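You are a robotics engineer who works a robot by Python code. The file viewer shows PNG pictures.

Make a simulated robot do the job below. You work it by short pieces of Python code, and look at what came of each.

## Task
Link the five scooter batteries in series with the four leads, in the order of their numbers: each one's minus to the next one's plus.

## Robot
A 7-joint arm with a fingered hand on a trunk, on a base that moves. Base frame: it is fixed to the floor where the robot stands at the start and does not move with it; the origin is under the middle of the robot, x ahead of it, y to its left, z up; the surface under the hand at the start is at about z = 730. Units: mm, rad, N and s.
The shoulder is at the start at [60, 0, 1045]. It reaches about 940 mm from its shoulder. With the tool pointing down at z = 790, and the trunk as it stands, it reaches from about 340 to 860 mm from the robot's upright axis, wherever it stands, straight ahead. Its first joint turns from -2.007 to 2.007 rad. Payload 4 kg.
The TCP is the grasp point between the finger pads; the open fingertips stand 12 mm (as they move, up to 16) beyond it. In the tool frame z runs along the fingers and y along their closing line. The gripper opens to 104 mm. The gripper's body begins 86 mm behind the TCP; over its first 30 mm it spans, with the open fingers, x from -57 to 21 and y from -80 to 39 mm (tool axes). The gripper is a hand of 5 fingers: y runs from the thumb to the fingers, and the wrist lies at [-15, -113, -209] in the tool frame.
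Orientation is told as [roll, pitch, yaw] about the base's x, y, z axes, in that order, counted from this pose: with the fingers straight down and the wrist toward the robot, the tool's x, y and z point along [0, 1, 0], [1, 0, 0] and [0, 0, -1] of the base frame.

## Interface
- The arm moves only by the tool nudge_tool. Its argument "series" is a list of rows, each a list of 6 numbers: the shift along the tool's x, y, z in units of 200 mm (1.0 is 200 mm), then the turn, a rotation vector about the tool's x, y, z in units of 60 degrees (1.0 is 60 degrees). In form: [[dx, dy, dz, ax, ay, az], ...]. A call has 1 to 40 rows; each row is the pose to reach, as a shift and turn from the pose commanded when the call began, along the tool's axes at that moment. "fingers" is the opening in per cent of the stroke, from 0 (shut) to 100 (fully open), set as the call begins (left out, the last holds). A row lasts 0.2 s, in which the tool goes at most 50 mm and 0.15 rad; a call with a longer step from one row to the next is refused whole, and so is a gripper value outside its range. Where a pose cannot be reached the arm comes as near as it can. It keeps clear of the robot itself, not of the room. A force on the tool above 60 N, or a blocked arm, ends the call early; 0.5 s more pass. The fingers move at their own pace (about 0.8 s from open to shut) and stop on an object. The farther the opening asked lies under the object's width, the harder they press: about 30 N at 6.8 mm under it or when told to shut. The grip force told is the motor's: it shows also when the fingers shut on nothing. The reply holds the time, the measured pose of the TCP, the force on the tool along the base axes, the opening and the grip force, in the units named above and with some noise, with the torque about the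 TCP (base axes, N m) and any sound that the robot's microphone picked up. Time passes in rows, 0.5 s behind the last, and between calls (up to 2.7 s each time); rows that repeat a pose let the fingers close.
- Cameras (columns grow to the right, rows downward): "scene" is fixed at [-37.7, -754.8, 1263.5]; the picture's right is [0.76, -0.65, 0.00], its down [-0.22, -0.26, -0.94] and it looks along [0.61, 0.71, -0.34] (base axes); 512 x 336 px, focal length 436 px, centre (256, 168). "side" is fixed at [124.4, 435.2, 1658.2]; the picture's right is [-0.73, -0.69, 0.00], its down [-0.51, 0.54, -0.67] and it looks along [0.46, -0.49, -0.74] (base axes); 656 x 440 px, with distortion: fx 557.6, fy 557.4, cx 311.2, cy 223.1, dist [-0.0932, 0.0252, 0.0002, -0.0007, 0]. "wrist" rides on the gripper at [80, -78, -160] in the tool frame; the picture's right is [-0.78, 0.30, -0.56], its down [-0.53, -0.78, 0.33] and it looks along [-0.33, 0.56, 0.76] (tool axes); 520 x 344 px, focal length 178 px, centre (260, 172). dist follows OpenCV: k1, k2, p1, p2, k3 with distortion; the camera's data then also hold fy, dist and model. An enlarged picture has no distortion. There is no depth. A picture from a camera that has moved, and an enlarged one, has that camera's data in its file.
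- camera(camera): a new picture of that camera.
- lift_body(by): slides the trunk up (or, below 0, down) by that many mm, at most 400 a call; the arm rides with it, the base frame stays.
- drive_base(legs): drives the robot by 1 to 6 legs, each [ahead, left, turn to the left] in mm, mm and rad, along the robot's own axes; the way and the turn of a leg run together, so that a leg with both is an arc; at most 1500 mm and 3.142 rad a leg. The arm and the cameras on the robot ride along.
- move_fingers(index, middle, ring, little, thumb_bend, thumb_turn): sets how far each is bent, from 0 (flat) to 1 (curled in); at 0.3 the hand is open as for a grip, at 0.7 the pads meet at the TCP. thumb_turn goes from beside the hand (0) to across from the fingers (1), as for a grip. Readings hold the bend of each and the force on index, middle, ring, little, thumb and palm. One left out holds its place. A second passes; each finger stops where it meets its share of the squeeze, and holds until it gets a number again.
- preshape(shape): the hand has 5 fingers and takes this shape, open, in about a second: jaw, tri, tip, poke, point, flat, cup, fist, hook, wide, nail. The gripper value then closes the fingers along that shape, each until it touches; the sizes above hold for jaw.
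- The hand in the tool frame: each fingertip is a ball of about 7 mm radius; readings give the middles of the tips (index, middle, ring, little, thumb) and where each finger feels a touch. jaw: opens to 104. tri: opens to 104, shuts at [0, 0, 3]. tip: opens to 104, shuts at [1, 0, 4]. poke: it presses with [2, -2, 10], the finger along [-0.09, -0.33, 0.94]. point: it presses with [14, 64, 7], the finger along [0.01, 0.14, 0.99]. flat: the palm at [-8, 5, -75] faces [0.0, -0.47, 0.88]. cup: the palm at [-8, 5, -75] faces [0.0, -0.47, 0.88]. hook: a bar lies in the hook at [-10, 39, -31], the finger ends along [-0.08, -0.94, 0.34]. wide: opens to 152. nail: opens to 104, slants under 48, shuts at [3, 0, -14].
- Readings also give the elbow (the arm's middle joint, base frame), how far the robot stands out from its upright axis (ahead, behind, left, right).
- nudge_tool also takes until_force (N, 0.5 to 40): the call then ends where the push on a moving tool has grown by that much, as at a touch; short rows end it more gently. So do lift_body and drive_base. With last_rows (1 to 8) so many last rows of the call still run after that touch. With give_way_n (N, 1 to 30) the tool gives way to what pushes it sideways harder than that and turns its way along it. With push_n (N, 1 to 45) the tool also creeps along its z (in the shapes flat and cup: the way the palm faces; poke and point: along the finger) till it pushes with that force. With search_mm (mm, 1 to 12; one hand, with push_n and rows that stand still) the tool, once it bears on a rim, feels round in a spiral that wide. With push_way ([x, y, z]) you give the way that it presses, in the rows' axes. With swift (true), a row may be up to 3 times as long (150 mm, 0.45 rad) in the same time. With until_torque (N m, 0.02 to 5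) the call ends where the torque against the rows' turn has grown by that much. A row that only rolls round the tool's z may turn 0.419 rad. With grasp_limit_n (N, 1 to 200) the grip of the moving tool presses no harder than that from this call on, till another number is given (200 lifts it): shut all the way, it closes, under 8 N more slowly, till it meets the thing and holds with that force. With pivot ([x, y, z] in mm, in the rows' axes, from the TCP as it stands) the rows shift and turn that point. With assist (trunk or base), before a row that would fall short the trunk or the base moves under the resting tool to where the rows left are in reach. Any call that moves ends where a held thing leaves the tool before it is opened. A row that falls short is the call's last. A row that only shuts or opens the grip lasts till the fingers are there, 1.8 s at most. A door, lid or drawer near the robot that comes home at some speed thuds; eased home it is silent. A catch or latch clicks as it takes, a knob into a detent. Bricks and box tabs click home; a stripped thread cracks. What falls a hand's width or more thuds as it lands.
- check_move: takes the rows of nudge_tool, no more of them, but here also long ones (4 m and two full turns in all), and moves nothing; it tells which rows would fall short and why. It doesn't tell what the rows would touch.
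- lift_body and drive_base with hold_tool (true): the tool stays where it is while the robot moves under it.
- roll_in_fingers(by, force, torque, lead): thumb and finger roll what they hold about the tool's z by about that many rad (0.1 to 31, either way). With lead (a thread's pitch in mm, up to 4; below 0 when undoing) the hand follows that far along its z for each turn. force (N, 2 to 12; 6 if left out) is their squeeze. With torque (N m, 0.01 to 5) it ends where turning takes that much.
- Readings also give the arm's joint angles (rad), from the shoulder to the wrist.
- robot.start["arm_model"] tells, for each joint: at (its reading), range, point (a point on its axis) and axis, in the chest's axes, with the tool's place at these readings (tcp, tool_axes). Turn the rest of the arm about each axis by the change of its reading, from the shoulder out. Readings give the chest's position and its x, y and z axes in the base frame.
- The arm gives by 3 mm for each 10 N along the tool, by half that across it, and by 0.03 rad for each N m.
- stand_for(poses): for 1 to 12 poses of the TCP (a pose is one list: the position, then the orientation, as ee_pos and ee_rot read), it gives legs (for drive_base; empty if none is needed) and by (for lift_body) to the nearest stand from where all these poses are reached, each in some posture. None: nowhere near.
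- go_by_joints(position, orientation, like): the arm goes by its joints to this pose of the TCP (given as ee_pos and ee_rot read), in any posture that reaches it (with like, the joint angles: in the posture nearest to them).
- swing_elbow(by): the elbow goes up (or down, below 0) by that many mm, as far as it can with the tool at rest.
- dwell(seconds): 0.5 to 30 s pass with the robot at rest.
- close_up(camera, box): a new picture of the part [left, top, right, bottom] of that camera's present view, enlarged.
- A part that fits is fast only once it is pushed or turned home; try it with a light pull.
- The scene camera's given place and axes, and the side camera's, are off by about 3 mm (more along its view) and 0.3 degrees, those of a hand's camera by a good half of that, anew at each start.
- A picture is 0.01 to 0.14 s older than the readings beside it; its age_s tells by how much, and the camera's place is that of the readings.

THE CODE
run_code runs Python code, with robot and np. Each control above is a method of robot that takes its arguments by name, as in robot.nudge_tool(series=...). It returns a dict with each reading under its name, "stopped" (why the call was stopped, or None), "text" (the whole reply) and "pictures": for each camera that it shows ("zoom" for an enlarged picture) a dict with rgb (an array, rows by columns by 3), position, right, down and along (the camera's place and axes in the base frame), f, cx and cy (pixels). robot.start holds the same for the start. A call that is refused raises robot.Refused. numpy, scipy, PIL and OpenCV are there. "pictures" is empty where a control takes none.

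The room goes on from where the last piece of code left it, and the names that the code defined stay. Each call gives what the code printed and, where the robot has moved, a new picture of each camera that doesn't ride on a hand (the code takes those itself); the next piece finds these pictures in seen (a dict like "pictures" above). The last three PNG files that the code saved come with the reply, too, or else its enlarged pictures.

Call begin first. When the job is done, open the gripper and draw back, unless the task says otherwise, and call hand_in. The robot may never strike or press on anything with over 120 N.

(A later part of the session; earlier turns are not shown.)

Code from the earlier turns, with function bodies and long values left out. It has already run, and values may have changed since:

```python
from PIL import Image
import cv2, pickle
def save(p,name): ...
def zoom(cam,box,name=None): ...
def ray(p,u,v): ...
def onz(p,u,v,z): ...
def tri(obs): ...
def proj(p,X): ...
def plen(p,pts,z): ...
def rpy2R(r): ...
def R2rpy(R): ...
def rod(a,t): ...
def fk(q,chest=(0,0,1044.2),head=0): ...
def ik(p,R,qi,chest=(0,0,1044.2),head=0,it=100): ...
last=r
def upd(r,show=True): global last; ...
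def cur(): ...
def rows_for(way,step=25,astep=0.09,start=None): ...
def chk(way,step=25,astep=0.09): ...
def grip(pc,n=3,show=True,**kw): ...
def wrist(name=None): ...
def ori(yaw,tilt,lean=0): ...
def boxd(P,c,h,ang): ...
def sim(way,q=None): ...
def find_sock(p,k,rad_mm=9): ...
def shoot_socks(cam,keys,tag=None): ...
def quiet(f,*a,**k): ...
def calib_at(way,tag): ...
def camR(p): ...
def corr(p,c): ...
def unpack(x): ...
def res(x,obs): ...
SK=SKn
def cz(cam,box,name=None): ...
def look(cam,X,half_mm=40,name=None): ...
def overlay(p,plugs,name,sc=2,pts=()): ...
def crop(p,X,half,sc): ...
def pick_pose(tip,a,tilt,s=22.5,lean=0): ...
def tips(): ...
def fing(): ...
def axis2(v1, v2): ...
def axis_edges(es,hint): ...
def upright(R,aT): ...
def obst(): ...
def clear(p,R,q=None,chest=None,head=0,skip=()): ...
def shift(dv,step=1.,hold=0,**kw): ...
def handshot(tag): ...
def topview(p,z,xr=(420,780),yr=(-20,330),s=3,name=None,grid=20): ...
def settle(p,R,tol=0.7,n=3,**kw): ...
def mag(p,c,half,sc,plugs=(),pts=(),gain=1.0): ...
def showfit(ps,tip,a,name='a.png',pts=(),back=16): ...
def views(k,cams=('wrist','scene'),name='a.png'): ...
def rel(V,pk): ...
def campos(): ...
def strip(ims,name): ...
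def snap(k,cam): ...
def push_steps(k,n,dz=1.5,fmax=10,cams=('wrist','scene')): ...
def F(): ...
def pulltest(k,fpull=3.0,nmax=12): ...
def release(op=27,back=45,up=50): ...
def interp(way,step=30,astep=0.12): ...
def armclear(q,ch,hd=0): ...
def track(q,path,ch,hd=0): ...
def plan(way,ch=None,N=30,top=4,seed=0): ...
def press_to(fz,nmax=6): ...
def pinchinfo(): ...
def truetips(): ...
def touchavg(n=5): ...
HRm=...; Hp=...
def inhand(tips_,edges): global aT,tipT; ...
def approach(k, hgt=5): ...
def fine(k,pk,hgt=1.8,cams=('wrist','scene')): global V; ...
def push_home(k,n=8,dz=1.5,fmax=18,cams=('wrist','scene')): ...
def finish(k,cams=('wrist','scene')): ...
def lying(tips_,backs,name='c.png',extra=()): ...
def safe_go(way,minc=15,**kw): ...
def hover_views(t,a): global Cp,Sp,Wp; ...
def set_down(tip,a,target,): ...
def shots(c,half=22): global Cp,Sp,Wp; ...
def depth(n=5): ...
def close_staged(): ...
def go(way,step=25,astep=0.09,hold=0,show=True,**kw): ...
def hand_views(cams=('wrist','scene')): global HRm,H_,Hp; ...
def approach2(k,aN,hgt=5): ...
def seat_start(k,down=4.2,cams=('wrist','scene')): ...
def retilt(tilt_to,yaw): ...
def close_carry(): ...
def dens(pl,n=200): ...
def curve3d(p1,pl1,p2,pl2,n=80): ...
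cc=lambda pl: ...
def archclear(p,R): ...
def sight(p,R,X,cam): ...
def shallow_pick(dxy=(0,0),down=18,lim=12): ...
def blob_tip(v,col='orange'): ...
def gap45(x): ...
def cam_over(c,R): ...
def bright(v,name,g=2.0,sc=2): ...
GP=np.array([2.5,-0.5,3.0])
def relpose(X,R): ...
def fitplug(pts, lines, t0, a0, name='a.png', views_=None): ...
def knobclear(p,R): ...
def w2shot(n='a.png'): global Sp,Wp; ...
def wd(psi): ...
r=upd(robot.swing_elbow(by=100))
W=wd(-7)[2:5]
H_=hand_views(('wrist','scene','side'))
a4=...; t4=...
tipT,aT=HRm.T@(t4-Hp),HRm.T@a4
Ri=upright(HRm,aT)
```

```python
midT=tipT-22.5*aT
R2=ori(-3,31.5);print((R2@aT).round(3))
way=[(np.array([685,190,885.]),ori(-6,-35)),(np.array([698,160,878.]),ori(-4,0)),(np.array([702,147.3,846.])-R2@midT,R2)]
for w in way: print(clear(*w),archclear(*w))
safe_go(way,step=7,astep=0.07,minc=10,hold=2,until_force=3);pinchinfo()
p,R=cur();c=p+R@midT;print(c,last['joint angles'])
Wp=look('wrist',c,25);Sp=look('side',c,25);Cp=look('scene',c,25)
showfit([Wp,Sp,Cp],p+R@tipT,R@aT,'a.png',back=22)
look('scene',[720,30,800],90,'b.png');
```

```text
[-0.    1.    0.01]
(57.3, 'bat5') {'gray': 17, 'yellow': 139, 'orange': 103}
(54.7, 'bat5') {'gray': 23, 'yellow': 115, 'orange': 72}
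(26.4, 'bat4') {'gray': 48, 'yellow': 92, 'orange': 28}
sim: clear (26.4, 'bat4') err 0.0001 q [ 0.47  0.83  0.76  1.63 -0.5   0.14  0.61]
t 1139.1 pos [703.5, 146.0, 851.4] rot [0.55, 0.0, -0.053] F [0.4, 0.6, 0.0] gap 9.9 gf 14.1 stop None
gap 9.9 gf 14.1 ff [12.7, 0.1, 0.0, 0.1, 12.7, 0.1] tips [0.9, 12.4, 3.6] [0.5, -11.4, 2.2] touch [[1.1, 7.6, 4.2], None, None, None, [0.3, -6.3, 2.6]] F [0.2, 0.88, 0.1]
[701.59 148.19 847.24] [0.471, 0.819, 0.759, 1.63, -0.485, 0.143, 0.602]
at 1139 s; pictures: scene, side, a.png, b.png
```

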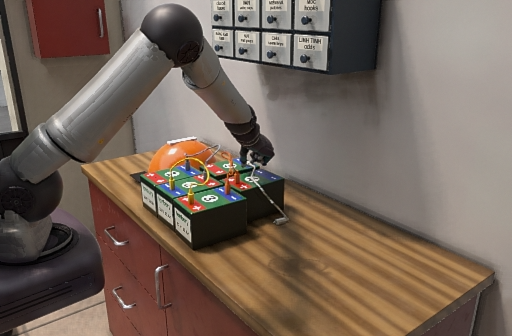

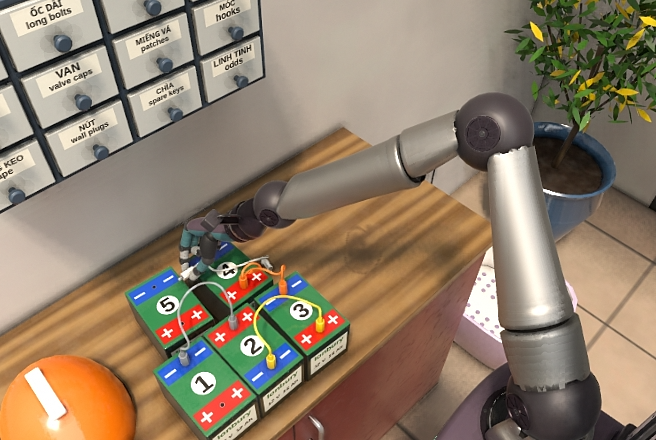

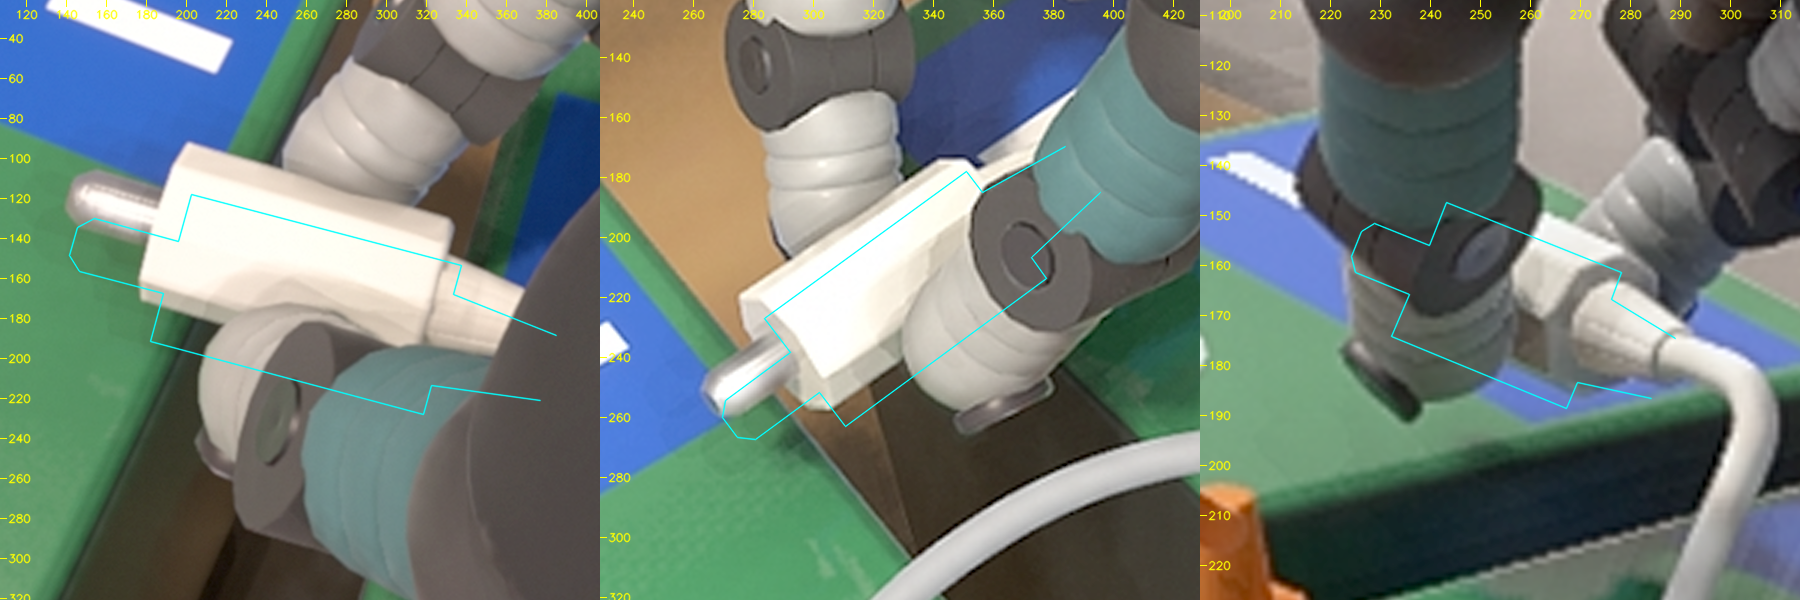

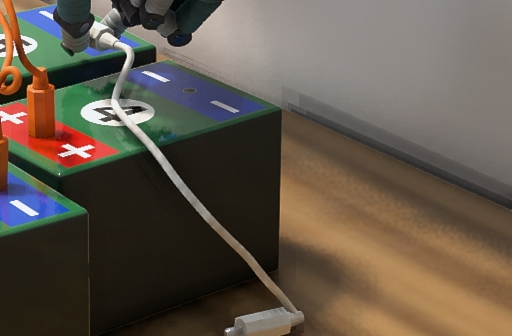

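```python
t5,a5=fitplug([(Wp,140,119,0),(Sp,265,254,0),(Cp,288,178,45.5)],[(Wp,(200,92),(331,128)),(Wp,(190,122),(326,157)),(Sp,(276,217),(340,174))],p+R@tipT,R@aT,'a.png',[Wp,Sp,Cp])
m5=t5-22.5*a5;print(m5,R.T@(t5-p),R.T@a5,gap45(m5[0]))
```

```text
tip [702.45 171.81 852.83] a [-0.05  0.99  0.12] res [-0.8  0.2 -0.3  0.3  0.1  0.2  0.5 -0.3  0.1  0.2 -0.7  0.2]
[703.5  149.49 850.17] [22.67 -2.41 12.23] [ 0.9  -0.1   0.42] (np.float64(134.59973954677318), np.float64(159.57519383715226))
at 1139 s; pictures: a.png
```

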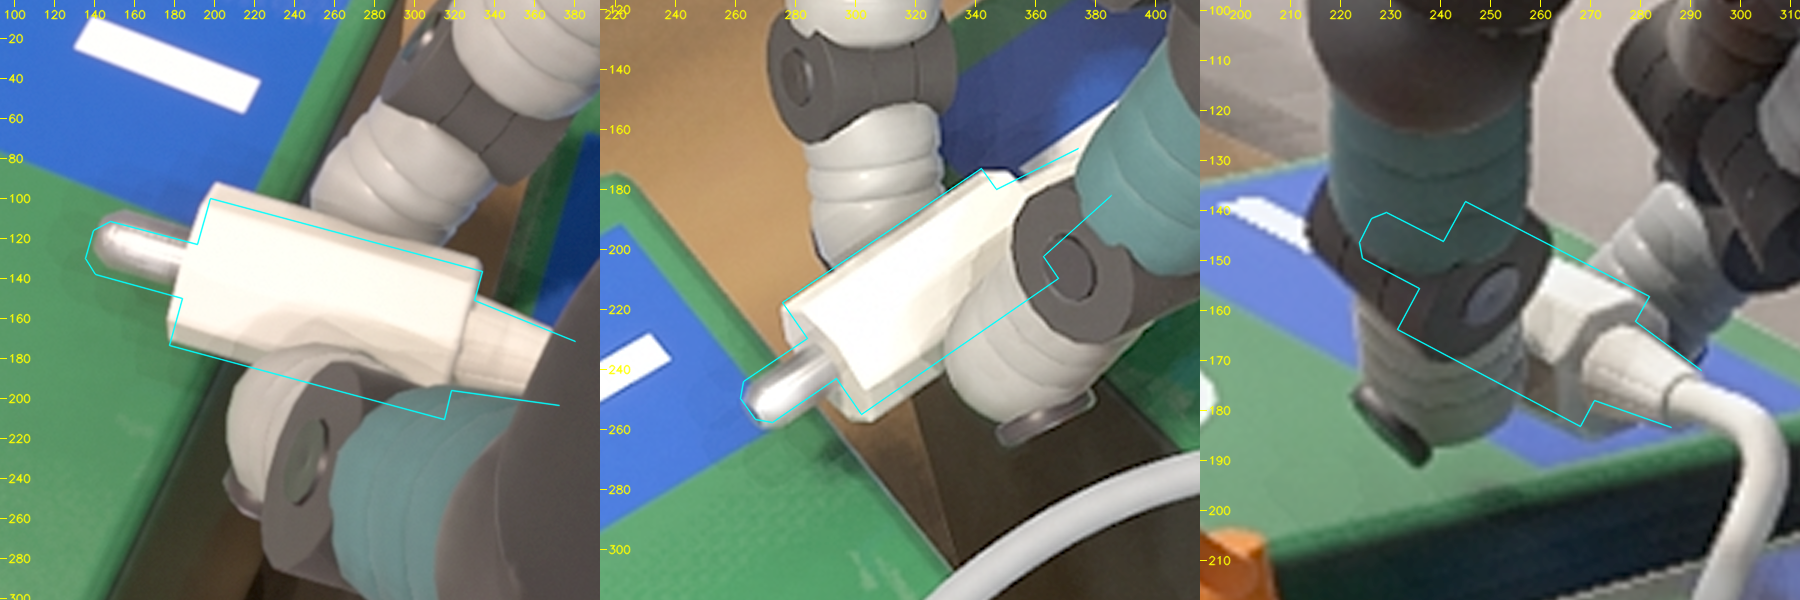

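```python
p,R=cur();R2=ori(-6,35)
go([(p+[18,-3.5,-6],R2)],step=3,astep=0.03,hold=1,until_force=2)
shift([0,0,-10],step=1,until_force=2);pinchinfo()
p,R=cur();c=p+R@GP
Wp=look('wrist',c,25);Sp=look('side',c,25);Cp=look('scene',c,25)
showfit([Wp,Sp,Cp],np.array([722+22.5*0.0,145.6+22.5,835.3]),np.array([0,1.,0]),'a.png',truetips(),back=22)
```

```text
t 1141.1 pos [720.0, 140.9, 846.6] rot [0.61, -0.001, -0.107] F [-0.5, 0.1, 0.1] gap 10.4 gf 14.5 stop None
t 1144.0 pos [721.8, 141.6, 838.6] rot [0.61, -0.002, -0.107] F [0.0, 0.2, 2.1] gap 10.6 gf 13.8 stop stopped in row 10: the force on the tool changed by as much as was asked; the commanded pose now lies on the row's line, as far along as the tool got
gap 10.6 gf 13.8 ff [13.5, 0.1, 0.1, 0.0, 13.5, 0.0] tips [0.9, 12.4, 3.6] [0.5, -11.4, 2.2] touch [[1.0, 8.5, 3.9], None, None, None, [0.4, -6.7, 4.0]] F None
at 1144 s; pictures: scene, side, a.png
```

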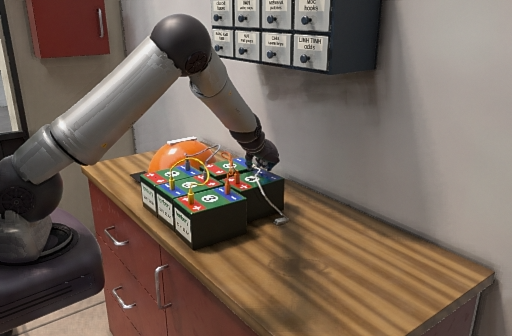

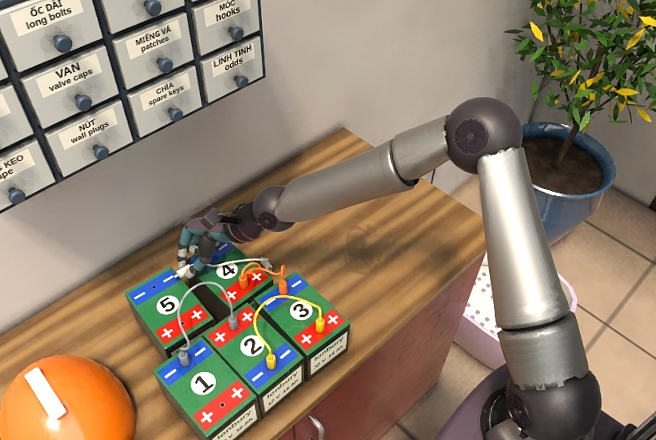

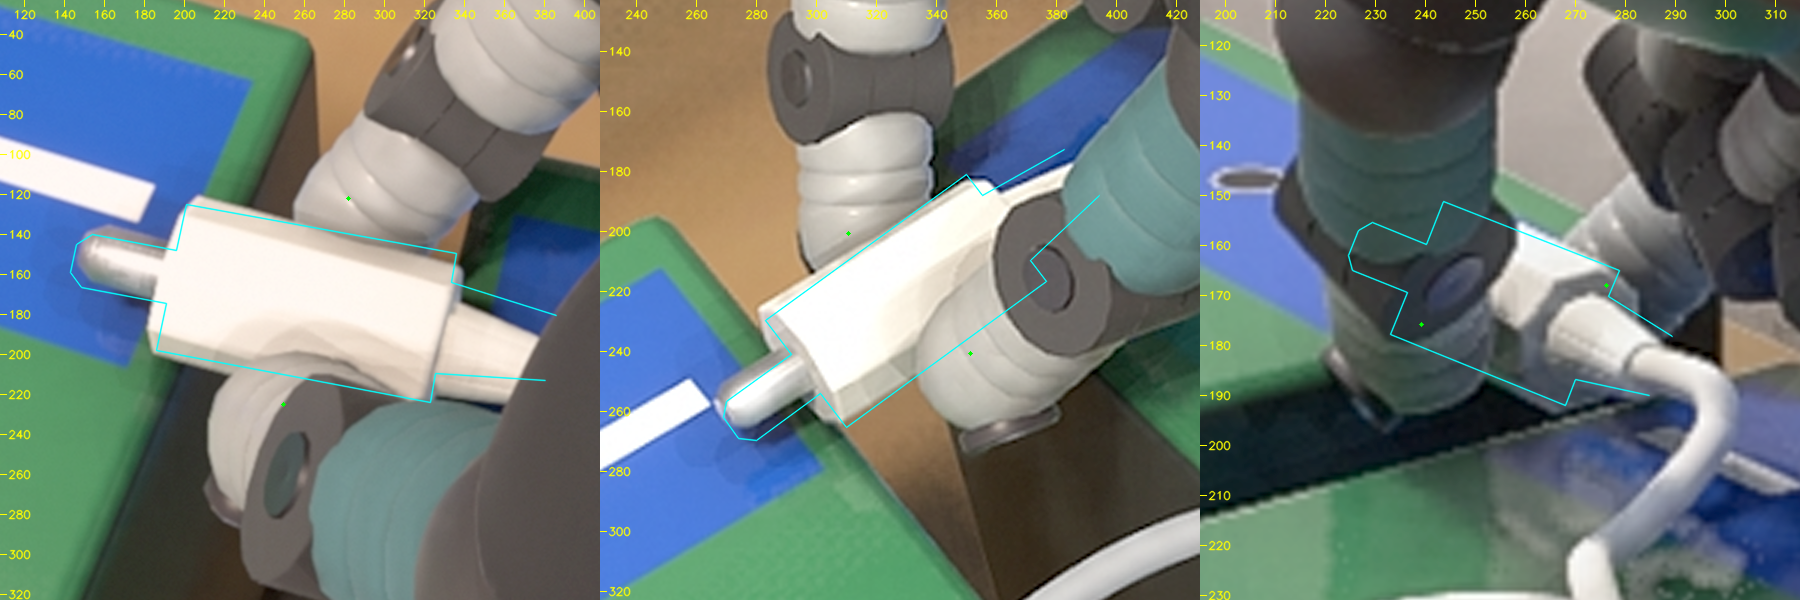

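```python
grip(0,n=5,grasp_limit_n=2);pinchinfo()
for i in range(3):
    shift([0,0,-1.2],step=0.6,hold=3,until_force=6);pinchinfo()
Wp=look('wrist',c,25);Sp=look('side',c,25);Cp=look('scene',c,25)
showfit([Wp,Sp,Cp],np.array([722+22.5*0.0,145.6+22.5,835.3]),np.array([0,1.,0]),'a.png',truetips(),back=22)
```

```text
t 1145.8 pos [721.7, 141.7, 838.5] rot [0.61, -0.002, -0.107] F [-0.6, 0.3, 0.6] gap 12.9 gf 2.0 stop None
gap 12.9 gf 2.0 ff [2.2, 0.0, 0.1, 0.0, 2.3, 0.0] tips [0.8, 12.7, 3.9] [-0.7, -12.2, 3.0] touch [[0.6, 8.0, 4.0], None, None, None, [0.0, -7.2, 3.1]] F [0.14, -0.05, 1.38]
t 1147.3 pos [721.5, 140.8, 836.2] rot [0.613, -0.001, -0.106] F [0.2, 0.6, 2.4] gap 12.9 gf 1.5 stop None
gap 12.9 gf 1.5 ff [2.4, 0.1, 0.0, 0.0, 2.6, 0.0] tips [0.8, 12.7, 3.9] [-0.7, -12.2, 3.0] touch [[1.3, 7.8, 3.1], None, None, None, [1.2, -6.6, 3.1]] F [-0.4, 0.29, 2.54]
t 1148.8 pos [721.0, 140.4, 834.3] rot [0.611, 0.0, -0.107] F [0.2, 0.0, 0.9] gap 13.4 gf 2.2 stop None
gap 13.4 gf 2.2 ff [1.5, 0.0, 0.1, 0.1, 1.6, 0.1] tips [0.8, 12.7, 3.9] [-0.7, -12.2, 3.0] touch [[1.4, 8.2, 1.6], None, None, None, [0.6, -7.4, 0.4]] F [0.15, 0.4, 0.59]
t 1150.4 pos [721.1, 140.0, 833.7] rot [0.611, -0.002, -0.107] F [0.6, -0.5, 0.6] gap 13.6 gf 2.2 stop None
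gap 13.6 gf 2.2 ff [1.5, 0.1, 0.0, 0.0, 1.4, 0.0] tips [0.8, 12.7, 3.9] [-0.7, -12.2, 3.0] touch [[2.7, 7.5, 1.2], None, None, None, [0.6, -6.2, 1.2]] F [0.07, -0.34, 0.96]
at 1153 s; pictures: scene, side, a.png
```

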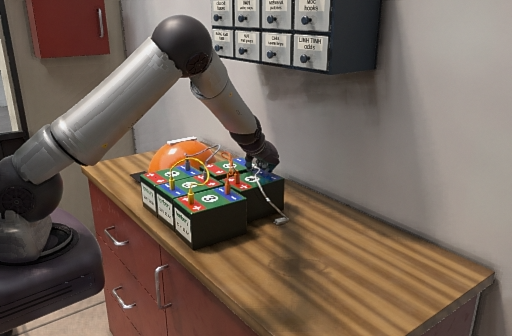

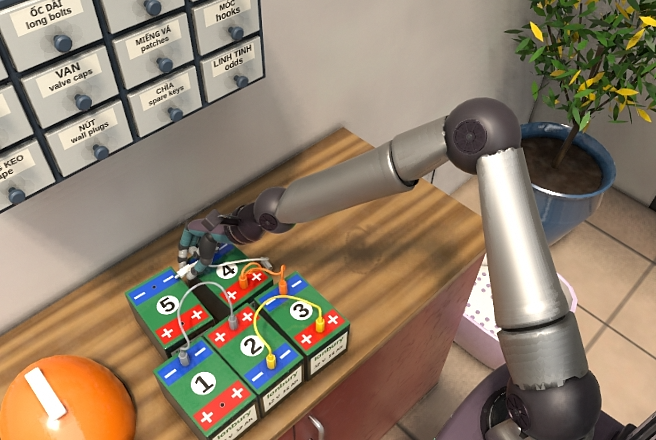

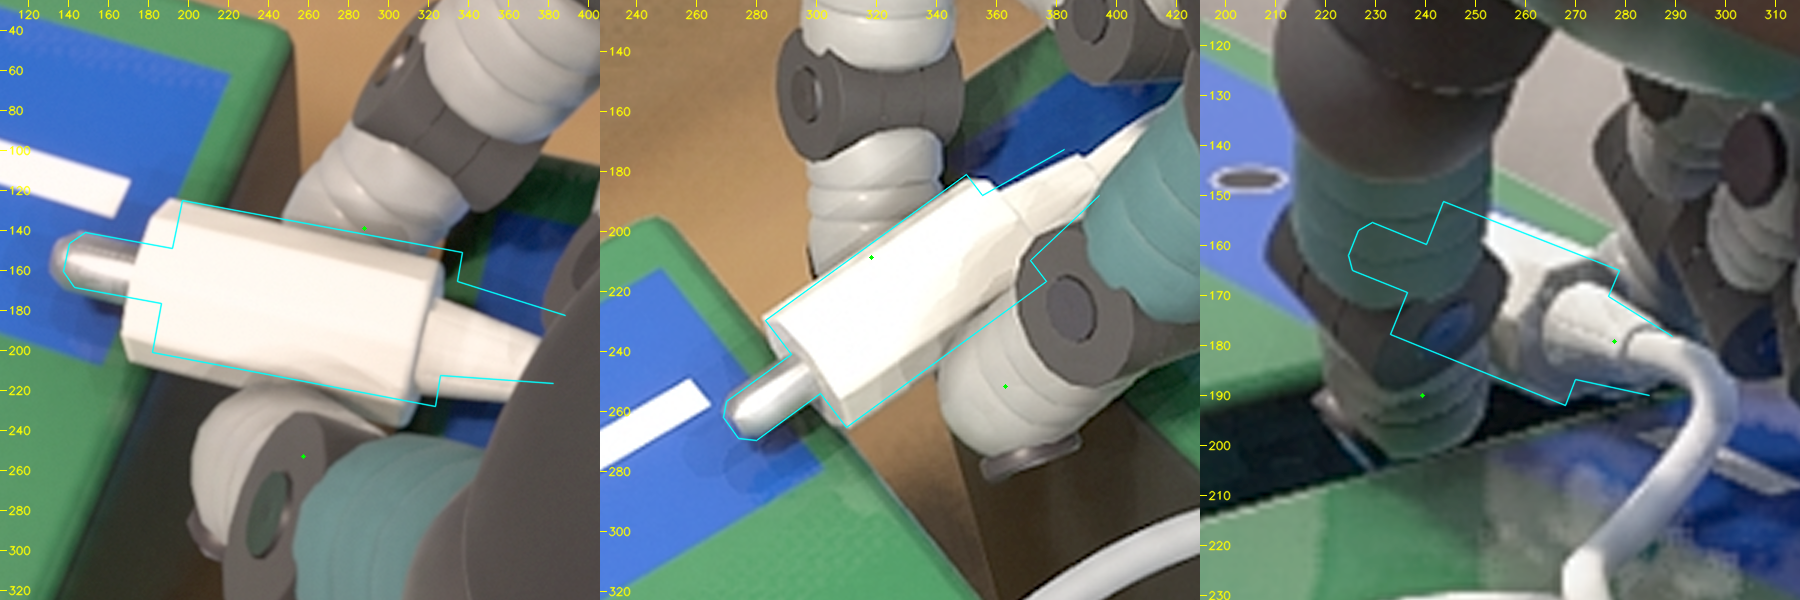

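```python
grip(15,n=3,grasp_limit_n=200);pinchinfo()
shift([0,0.8,1.3],step=0.8,hold=2,show=False)
grip(12,n=3,show=False)
close_carry();depth(3)
p,R=cur()
Wp=look('wrist',c,25);Sp=look('side',c,25);Cp=look('scene',c,25)
showfit([Wp,Sp,Cp],p+R@np.array([22,-1.5,15.]),R@np.array([0.82,-0.05,0.57]),'a.png',truetips(),back=22)
```

```text
t 1153.7 pos [721.1, 140.0, 833.6] rot [0.611, -0.002, -0.107] F [-0.6, 0.9, -0.3] gap 14.8 gf 0.0 stop None
gap 14.8 gf 0.0 ff [0.2, 0.1, 0.1, 0.1, 0.2, 0.0] tips [0.8, 12.7, 3.9] [-0.1, -14.0, 2.9] touch None F [-0.1, -0.23, 0.23]
gap 0.0 gf 8.3 ff [7.2, 0.0, 0.0, 0.0, 6.9, 0.0] tips [1.1, 7.2, 3.6] [-0.3, -5.4, 2.9] touch [[2.2, 5.6, -4.4], None, None, None, [2.3, -2.6, -5.4]] F [0.22, -0.18, 0.03]
touch [[3.4, 7.6, -7.9], [1.9, -3.1, -5.1]] u -6.84 gap 0.0 gf 13.2 F [-0.11, 0.31, -0.19]
at 1162 s; pictures: scene, side, a.png
```

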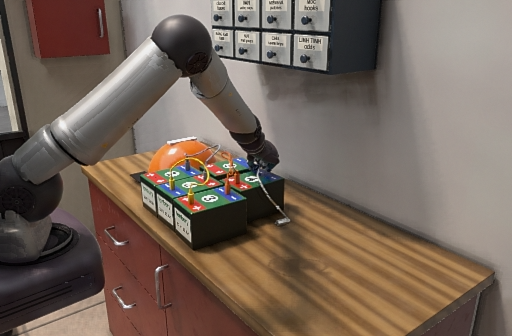

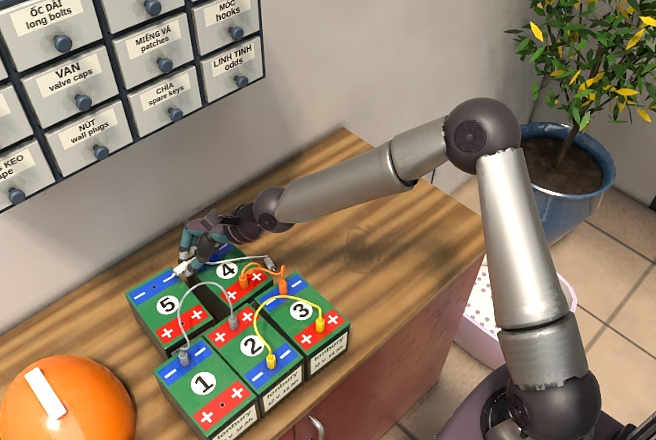

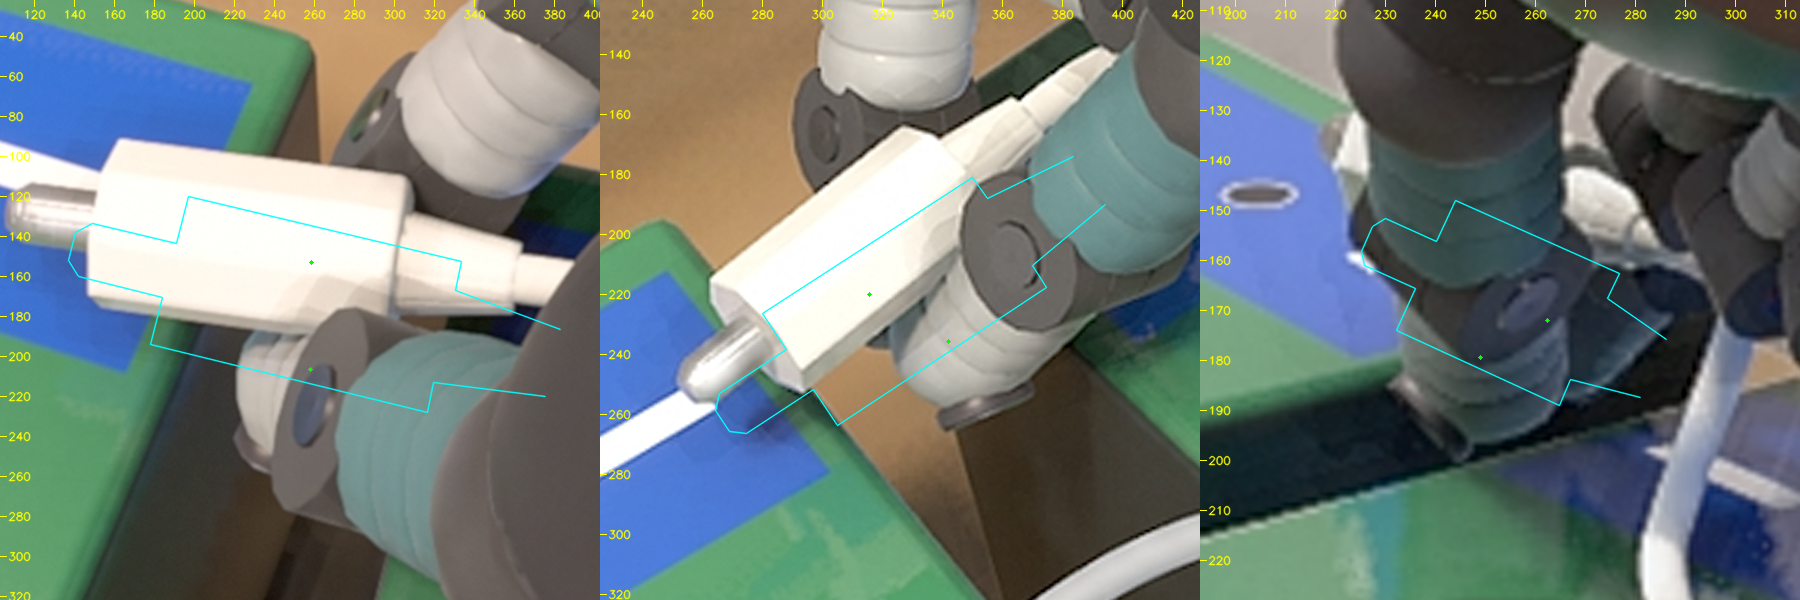

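```python
p,R=cur();print(p,last['ee_rot'],tipT,aT,GP)
u=depth(3);pinchinfo()
Sp=look('side',p+[0,0,-5],45);Wp=look('wrist',p+[0,0,-5],45);Cp=look('scene',p+[0,0,-5],45)
ims=[cv2.resize(x['rgb'],(660,440)) for x in (Sp,Wp,Cp)]
Image.fromarray(np.hstack(ims)).save('a.png')
f1=robot.camera(camera='side')['pictures']['side']['rgb'];f2=robot.camera(camera='scene')['pictures']['scene']['rgb']
Image.fromarray(np.hstack([f1,cv2.resize(f2,(670,440))])).save('b.png')
print(gap45(721))
```

```text
[721.7 142.2 836.5] [0.611, -0.002, -0.107] [18.82 -3.24 16.27] [ 0.85 -0.05  0.52] [ 2.5 -0.5  3. ]
touch [[6.2, 10.0, -10.2], [3.3, -3.5, -5.5]] u -9.16 gap 0.5 gf 14.0 F [-0.13, 0.23, 0.11]
gap 0.5 gf 14.0 ff [3.2, 0.1, 0.1, 0.0, 0.1, 0.0] tips [6.6, 4.1, 3.2] [-1.0, -2.8, 1.1] touch [[8.6, 8.2, -12.3], None, None, None, None] F [-0.13, 0.23, 0.11]
(133.92768, 157.3875)
at 1164 s; pictures: scene, side, a.png, b.png
```

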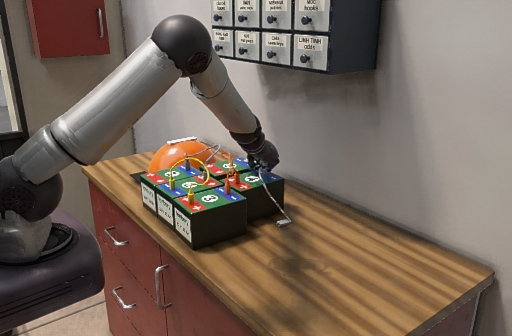

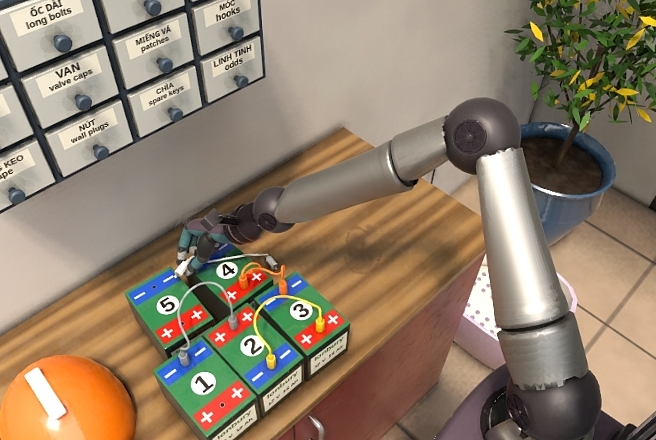

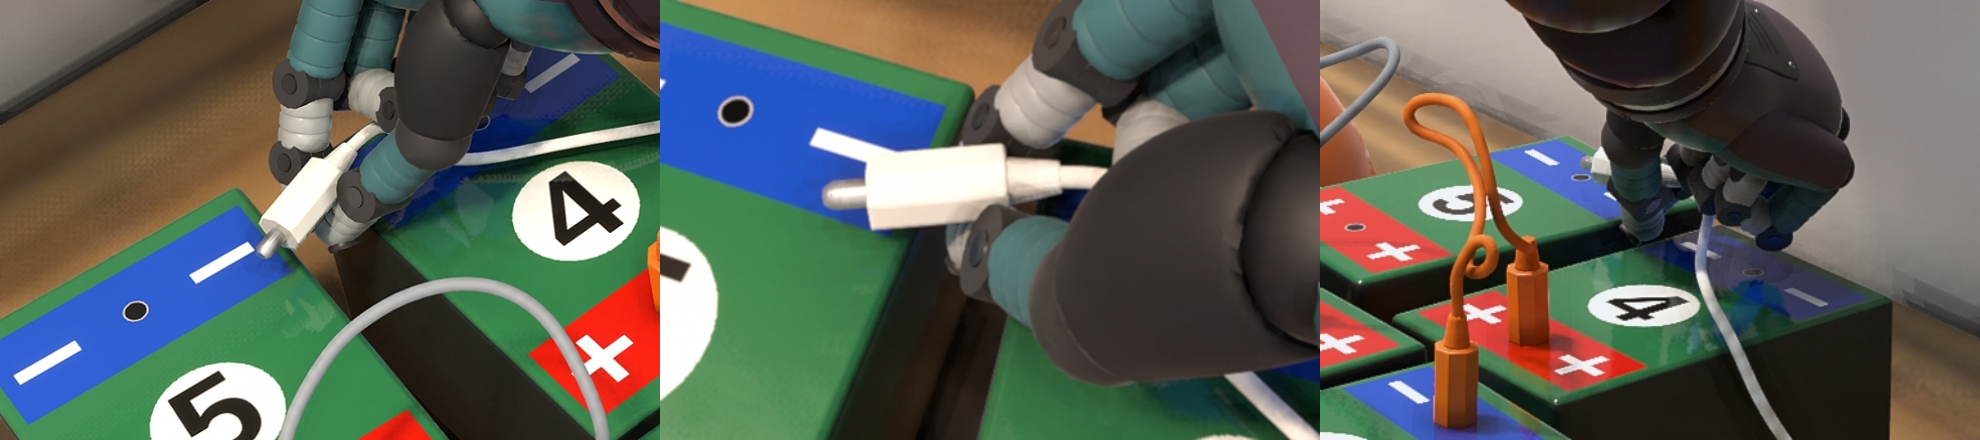

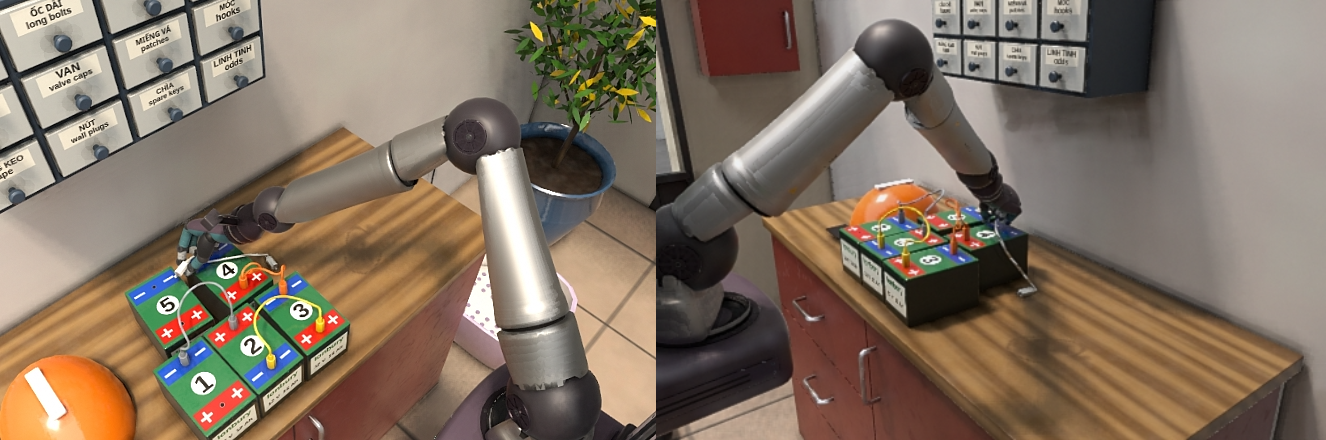

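```python
print(Sp['rgb'].shape,Wp['rgb'].shape,Cp['rgb'].shape)
def px(pic,u,v,off=0,W=660,H=440):
    h,w=pic['rgb'].shape[:2];return ((u-off+0.5)*w/W-0.5,(v+0.5)*h/H-0.5)
pts=[(Sp,*px(Sp,260,257),0),(Wp,*px(Wp,823,194,660),0),(Sp,*px(Sp,362,140),45.5),(Wp,*px(Wp,1061,177,660),45.5)]
lines=[]
t,a=fitplug(pts,lines,p+R@tipT,R@aT,'a.png',[Sp,Wp,Cp])
print(R.T@(t-p),R.T@a)
```

```text
(444, 656, 3) (344, 520, 3) (336, 512, 3)
tip [712.3  172.16 849.68] a [-0.12  0.96 -0.25] res [ 0.2 -0.6  0.3 -0.1 -0.2 -0.1  0.6  0.8  0.2 -0.7  0.  -0.4]
[ 31.15 -12.52   5.69] [ 0.63 -0.22  0.75]
at 1164 s; pictures: a.png
```

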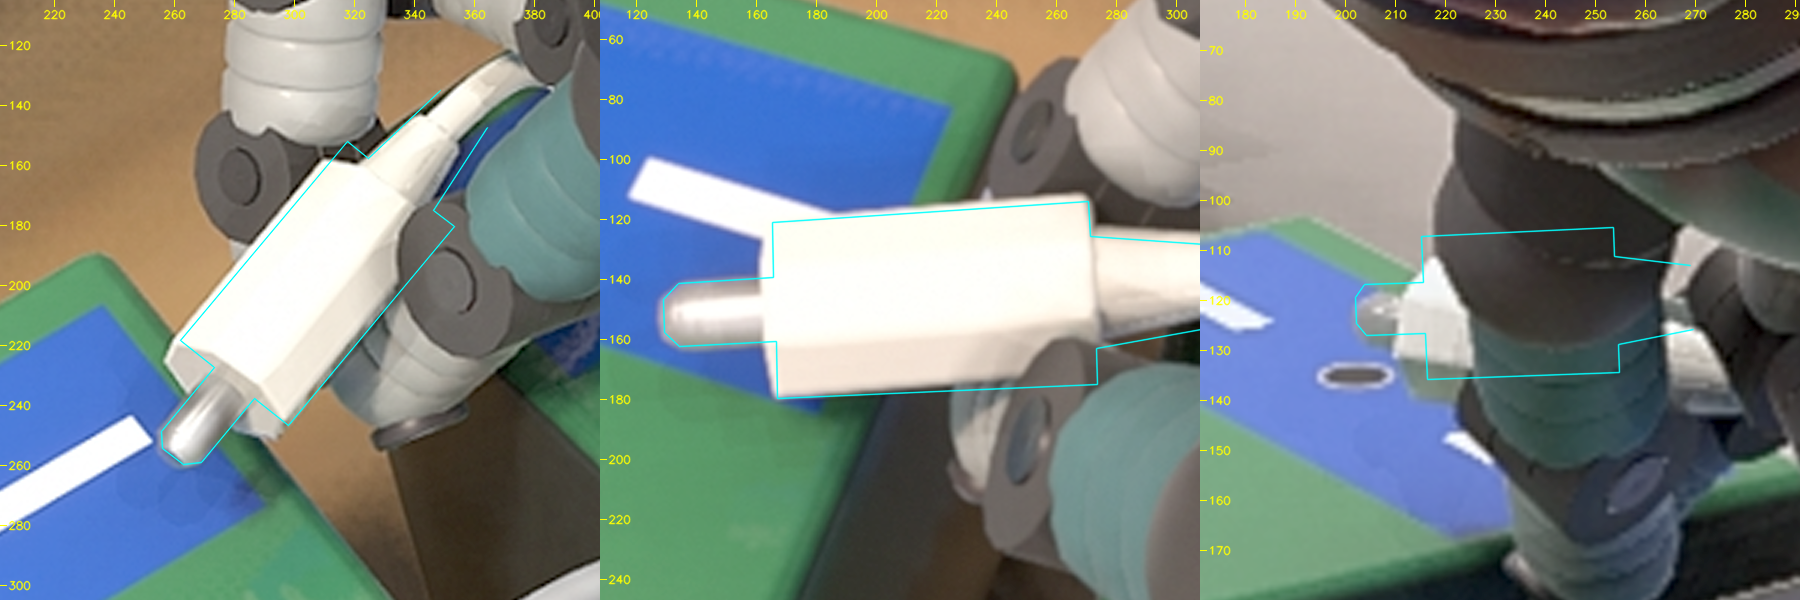

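```python
rows=[[],[],[]]
def shot3(X,h=40):
    P=[look(c,X,h) for c in ('side','wrist','scene')]
    return P
for pc in (4,8,12):
    grip(pc,n=5,show=False);pinchinfo()
    P=shot3([718,145,842],35)
    for r_,x in zip(rows,P): r_.append(cv2.resize(x['rgb'],(510,340)))
Image.fromarray(np.vstack([np.hstack(r_) for r_ in rows])).save('a.png')
```

```text
gap 4.4 gf 0.0 ff [0.0, 0.0, 0.0, 0.1, 0.0, 0.0] tips [0.6, 8.9, 4.2] [0.4, -10.3, 2.6] touch None F [-0.05, -0.1, -0.19]
gap 8.2 gf 0.0 ff [0.1, 0.0, 0.1, 0.0, 0.1, 0.0] tips [0.3, 11.0, 4.2] [-0.4, -12.2, 3.0] touch None F [-0.06, -0.2, -0.33]
gap 12.4 gf 0.1 ff [0.1, 0.1, 0.0, 0.0, 0.1, 0.0] tips [1.5, 13.0, 4.0] [0.7, -13.4, 3.6] touch None F [-0.11, -0.25, -0.21]
at 1170 s; pictures: scene, side, a.png
```

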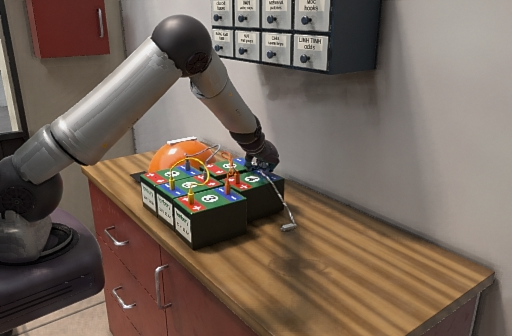

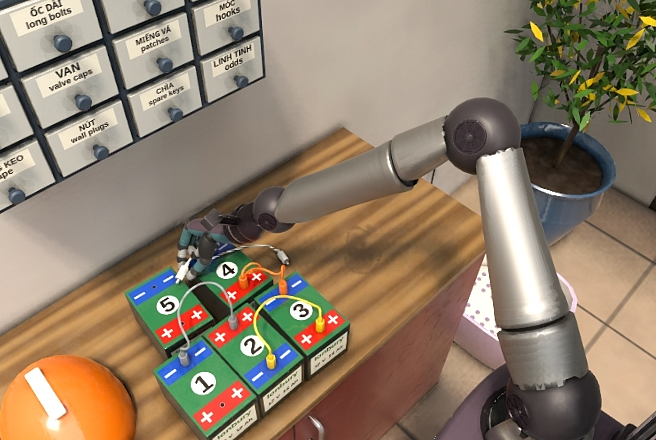

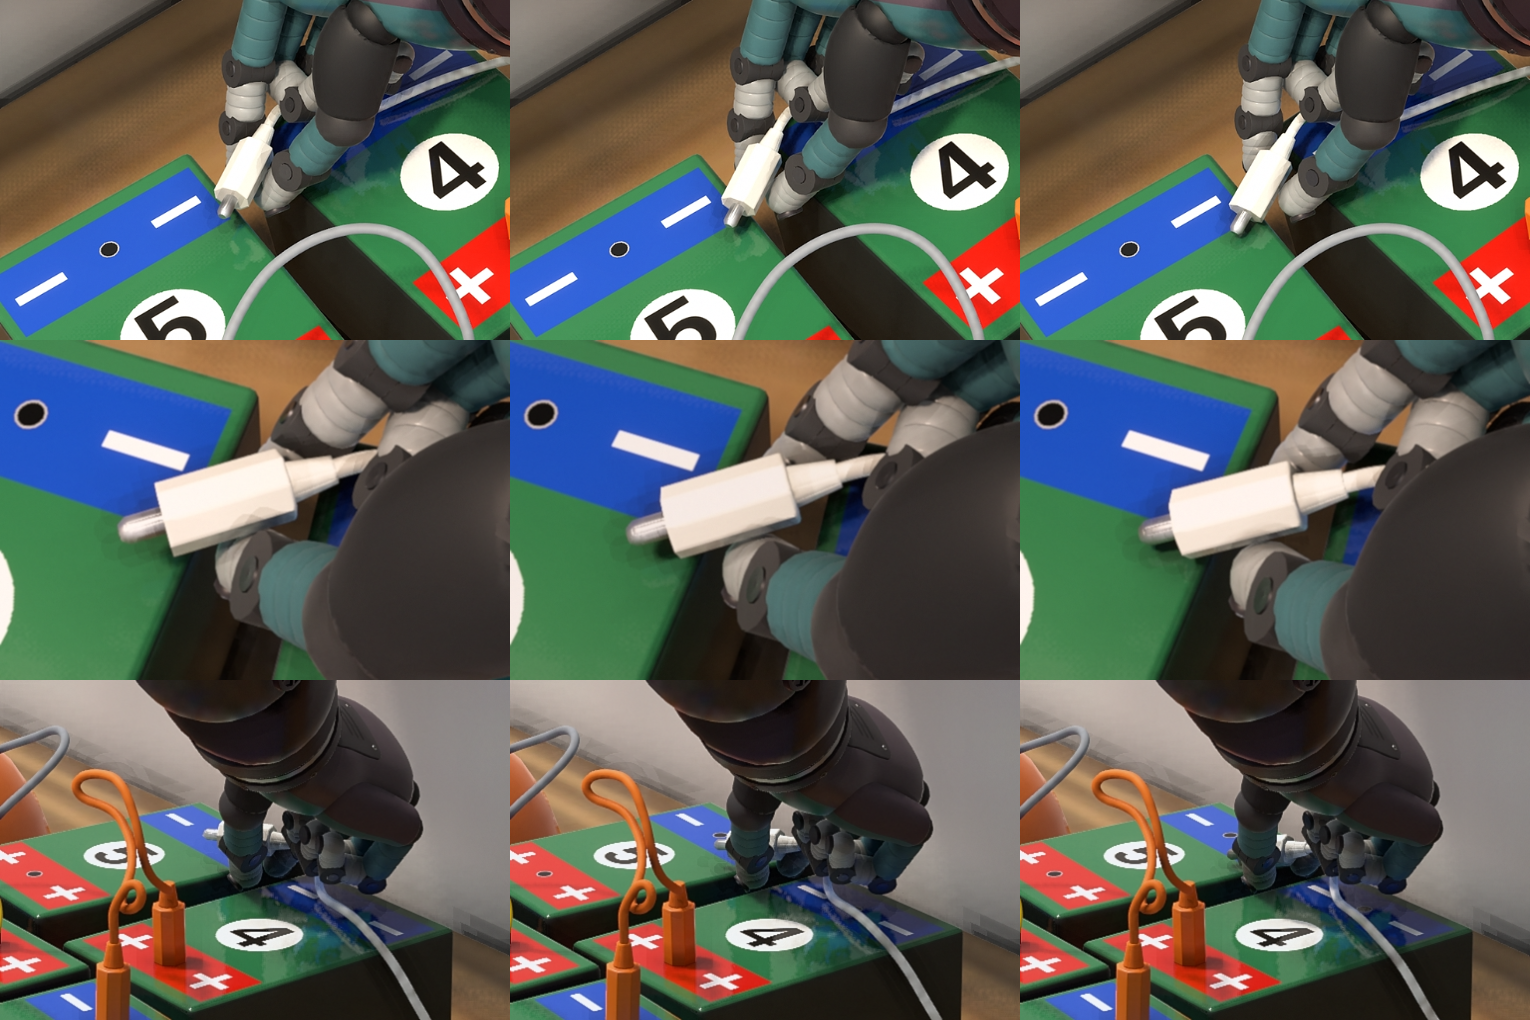

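```python
grip(16,n=5,show=False);pinchinfo()
P=shot3([715,148,838],32)
Image.fromarray(np.hstack([cv2.resize(x['rgb'],(660,440)) for x in P])).save('a.png')
print(cur()[0])
```

```text
gap 16.4 gf 0.1 ff [0.1, 0.0, 0.1, 0.1, 0.1, 0.0] tips [0.6, 15.3, 3.7] [-0.3, -16.6, 3.1] touch None F [-0.08, -0.14, -0.02]
[721.7 142.2 836.5]
at 1171 s; pictures: scene, side, a.png
```

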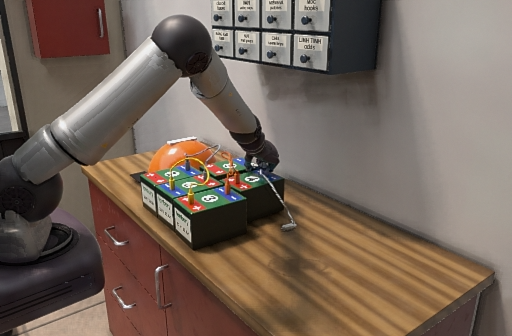

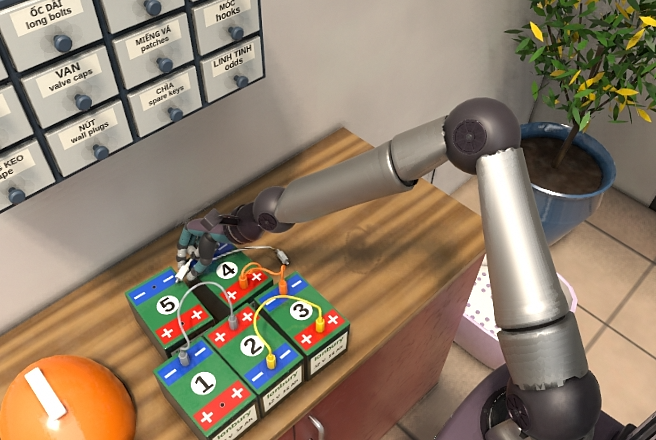

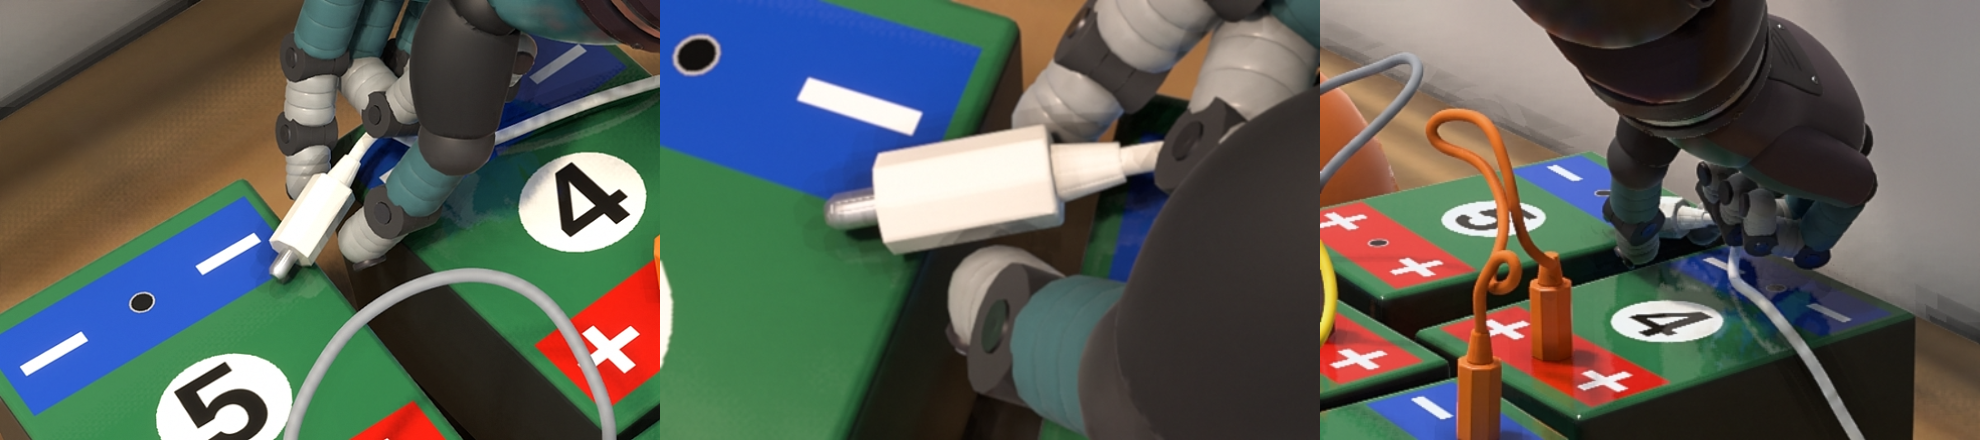

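```python
Sp,Wp,Cp=P
p,R=cur()
pts=[(Sp,*px(Sp,273,279),0),(Wp,*px(Wp,826,213,660),0),(Sp,*px(Sp,360,151),45.5),(Wp,*px(Wp,1122,162,660),45.5),(Cp,*px(Cp,1703,219,1320),45.5)]
t,a=fitplug(pts,[],[715,170,835],[-.1,1,0],'a.png',[Sp,Wp,Cp])
print(R.T@(t-p),R.T@a, t-22.5*a, p+R@GP, truetips())
```

```text
tip [712.82 172.71 833.86] a [-0.27  0.94 -0.18] res [ 0.1 -0.7  0.3  0.2 -0.6 -0.1 -0.6  2.1 -1.2 -0.1 -1.  -0.1  0.3  0.2  1.1]
[ 22.57 -12.1   19.  ] [ 0.64 -0.37  0.67] [718.99 151.48 838.01] [721.61 146.   835.48] [array([736.51, 144.28, 832.37]), array([706.27, 146.44, 832.28])]
at 1171 s; pictures: a.png
```

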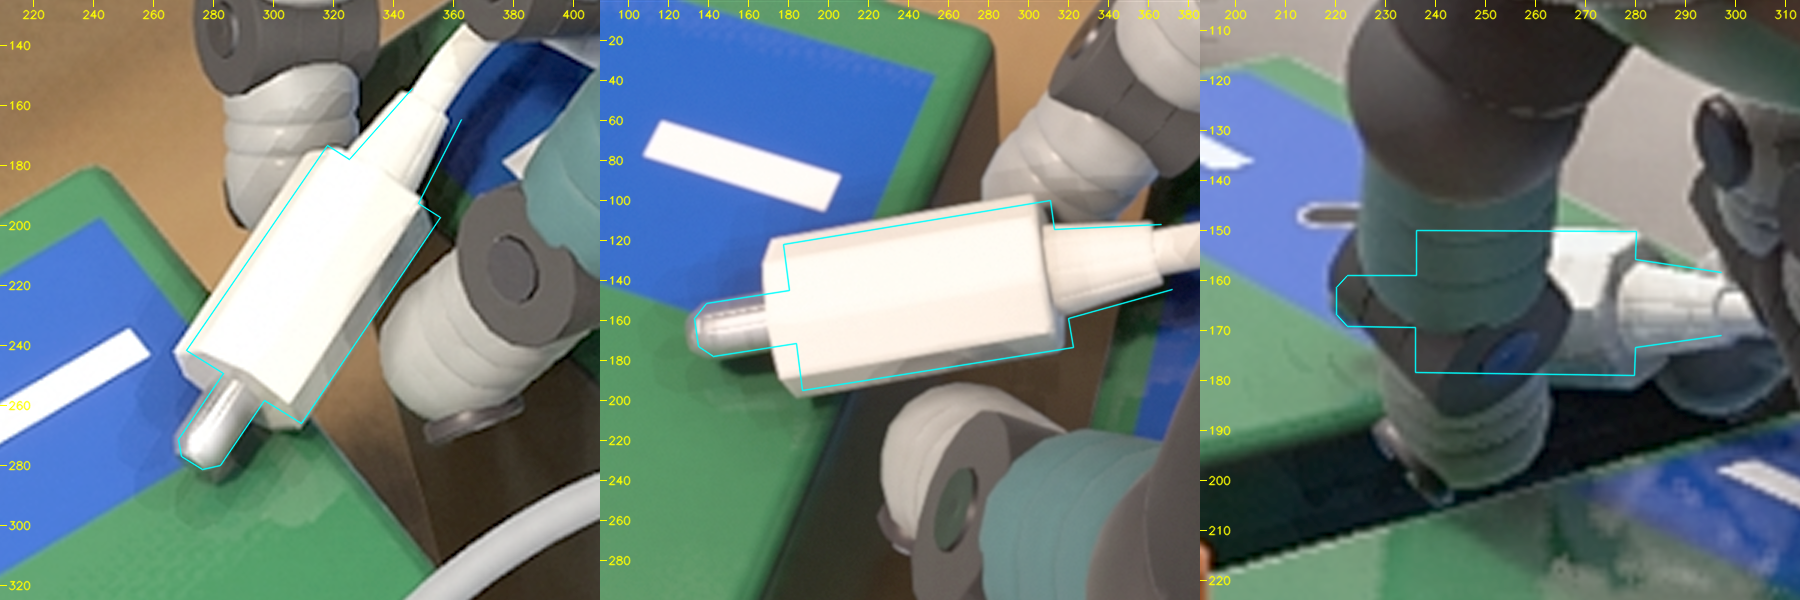

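```python
grip(20,n=4,show=False)
Rn=ori(9,28);G=t-23.5*a
pn=G-Rn@GP+[0,0,0.5]
print(pn,clear(pn,Rn))
go([(pn,Rn)],step=1.5,astep=0.05,hold=3,until_force=2.5);pinchinfo()
P=shot3([715,150,838],32);Sp,Wp,Cp=P
showfit(P,t,a,'a.png',back=20)
print(truetips())
```

```text
[720.32 147.04 840.17] (17.6, 'bat5')
t 1174.7 pos [720.2, 145.4, 838.1] rot [0.487, 0.004, 0.159] F [0.6, 0.5, -0.2] gap 21.2 gf 0.1 stop None
gap 21.2 gf 0.1 ff [0.2, 0.1, 0.0, 0.0, 0.1, 0.0] tips [0.1, 16.2, 3.1] [-0.4, -17.6, 3.3] touch None F [-0.24, 0.23, 0.06]
[array([735.01, 150.19, 833.75]), array([703.27, 144.74, 833.47])]
at 1175 s; pictures: scene, side, a.png
```

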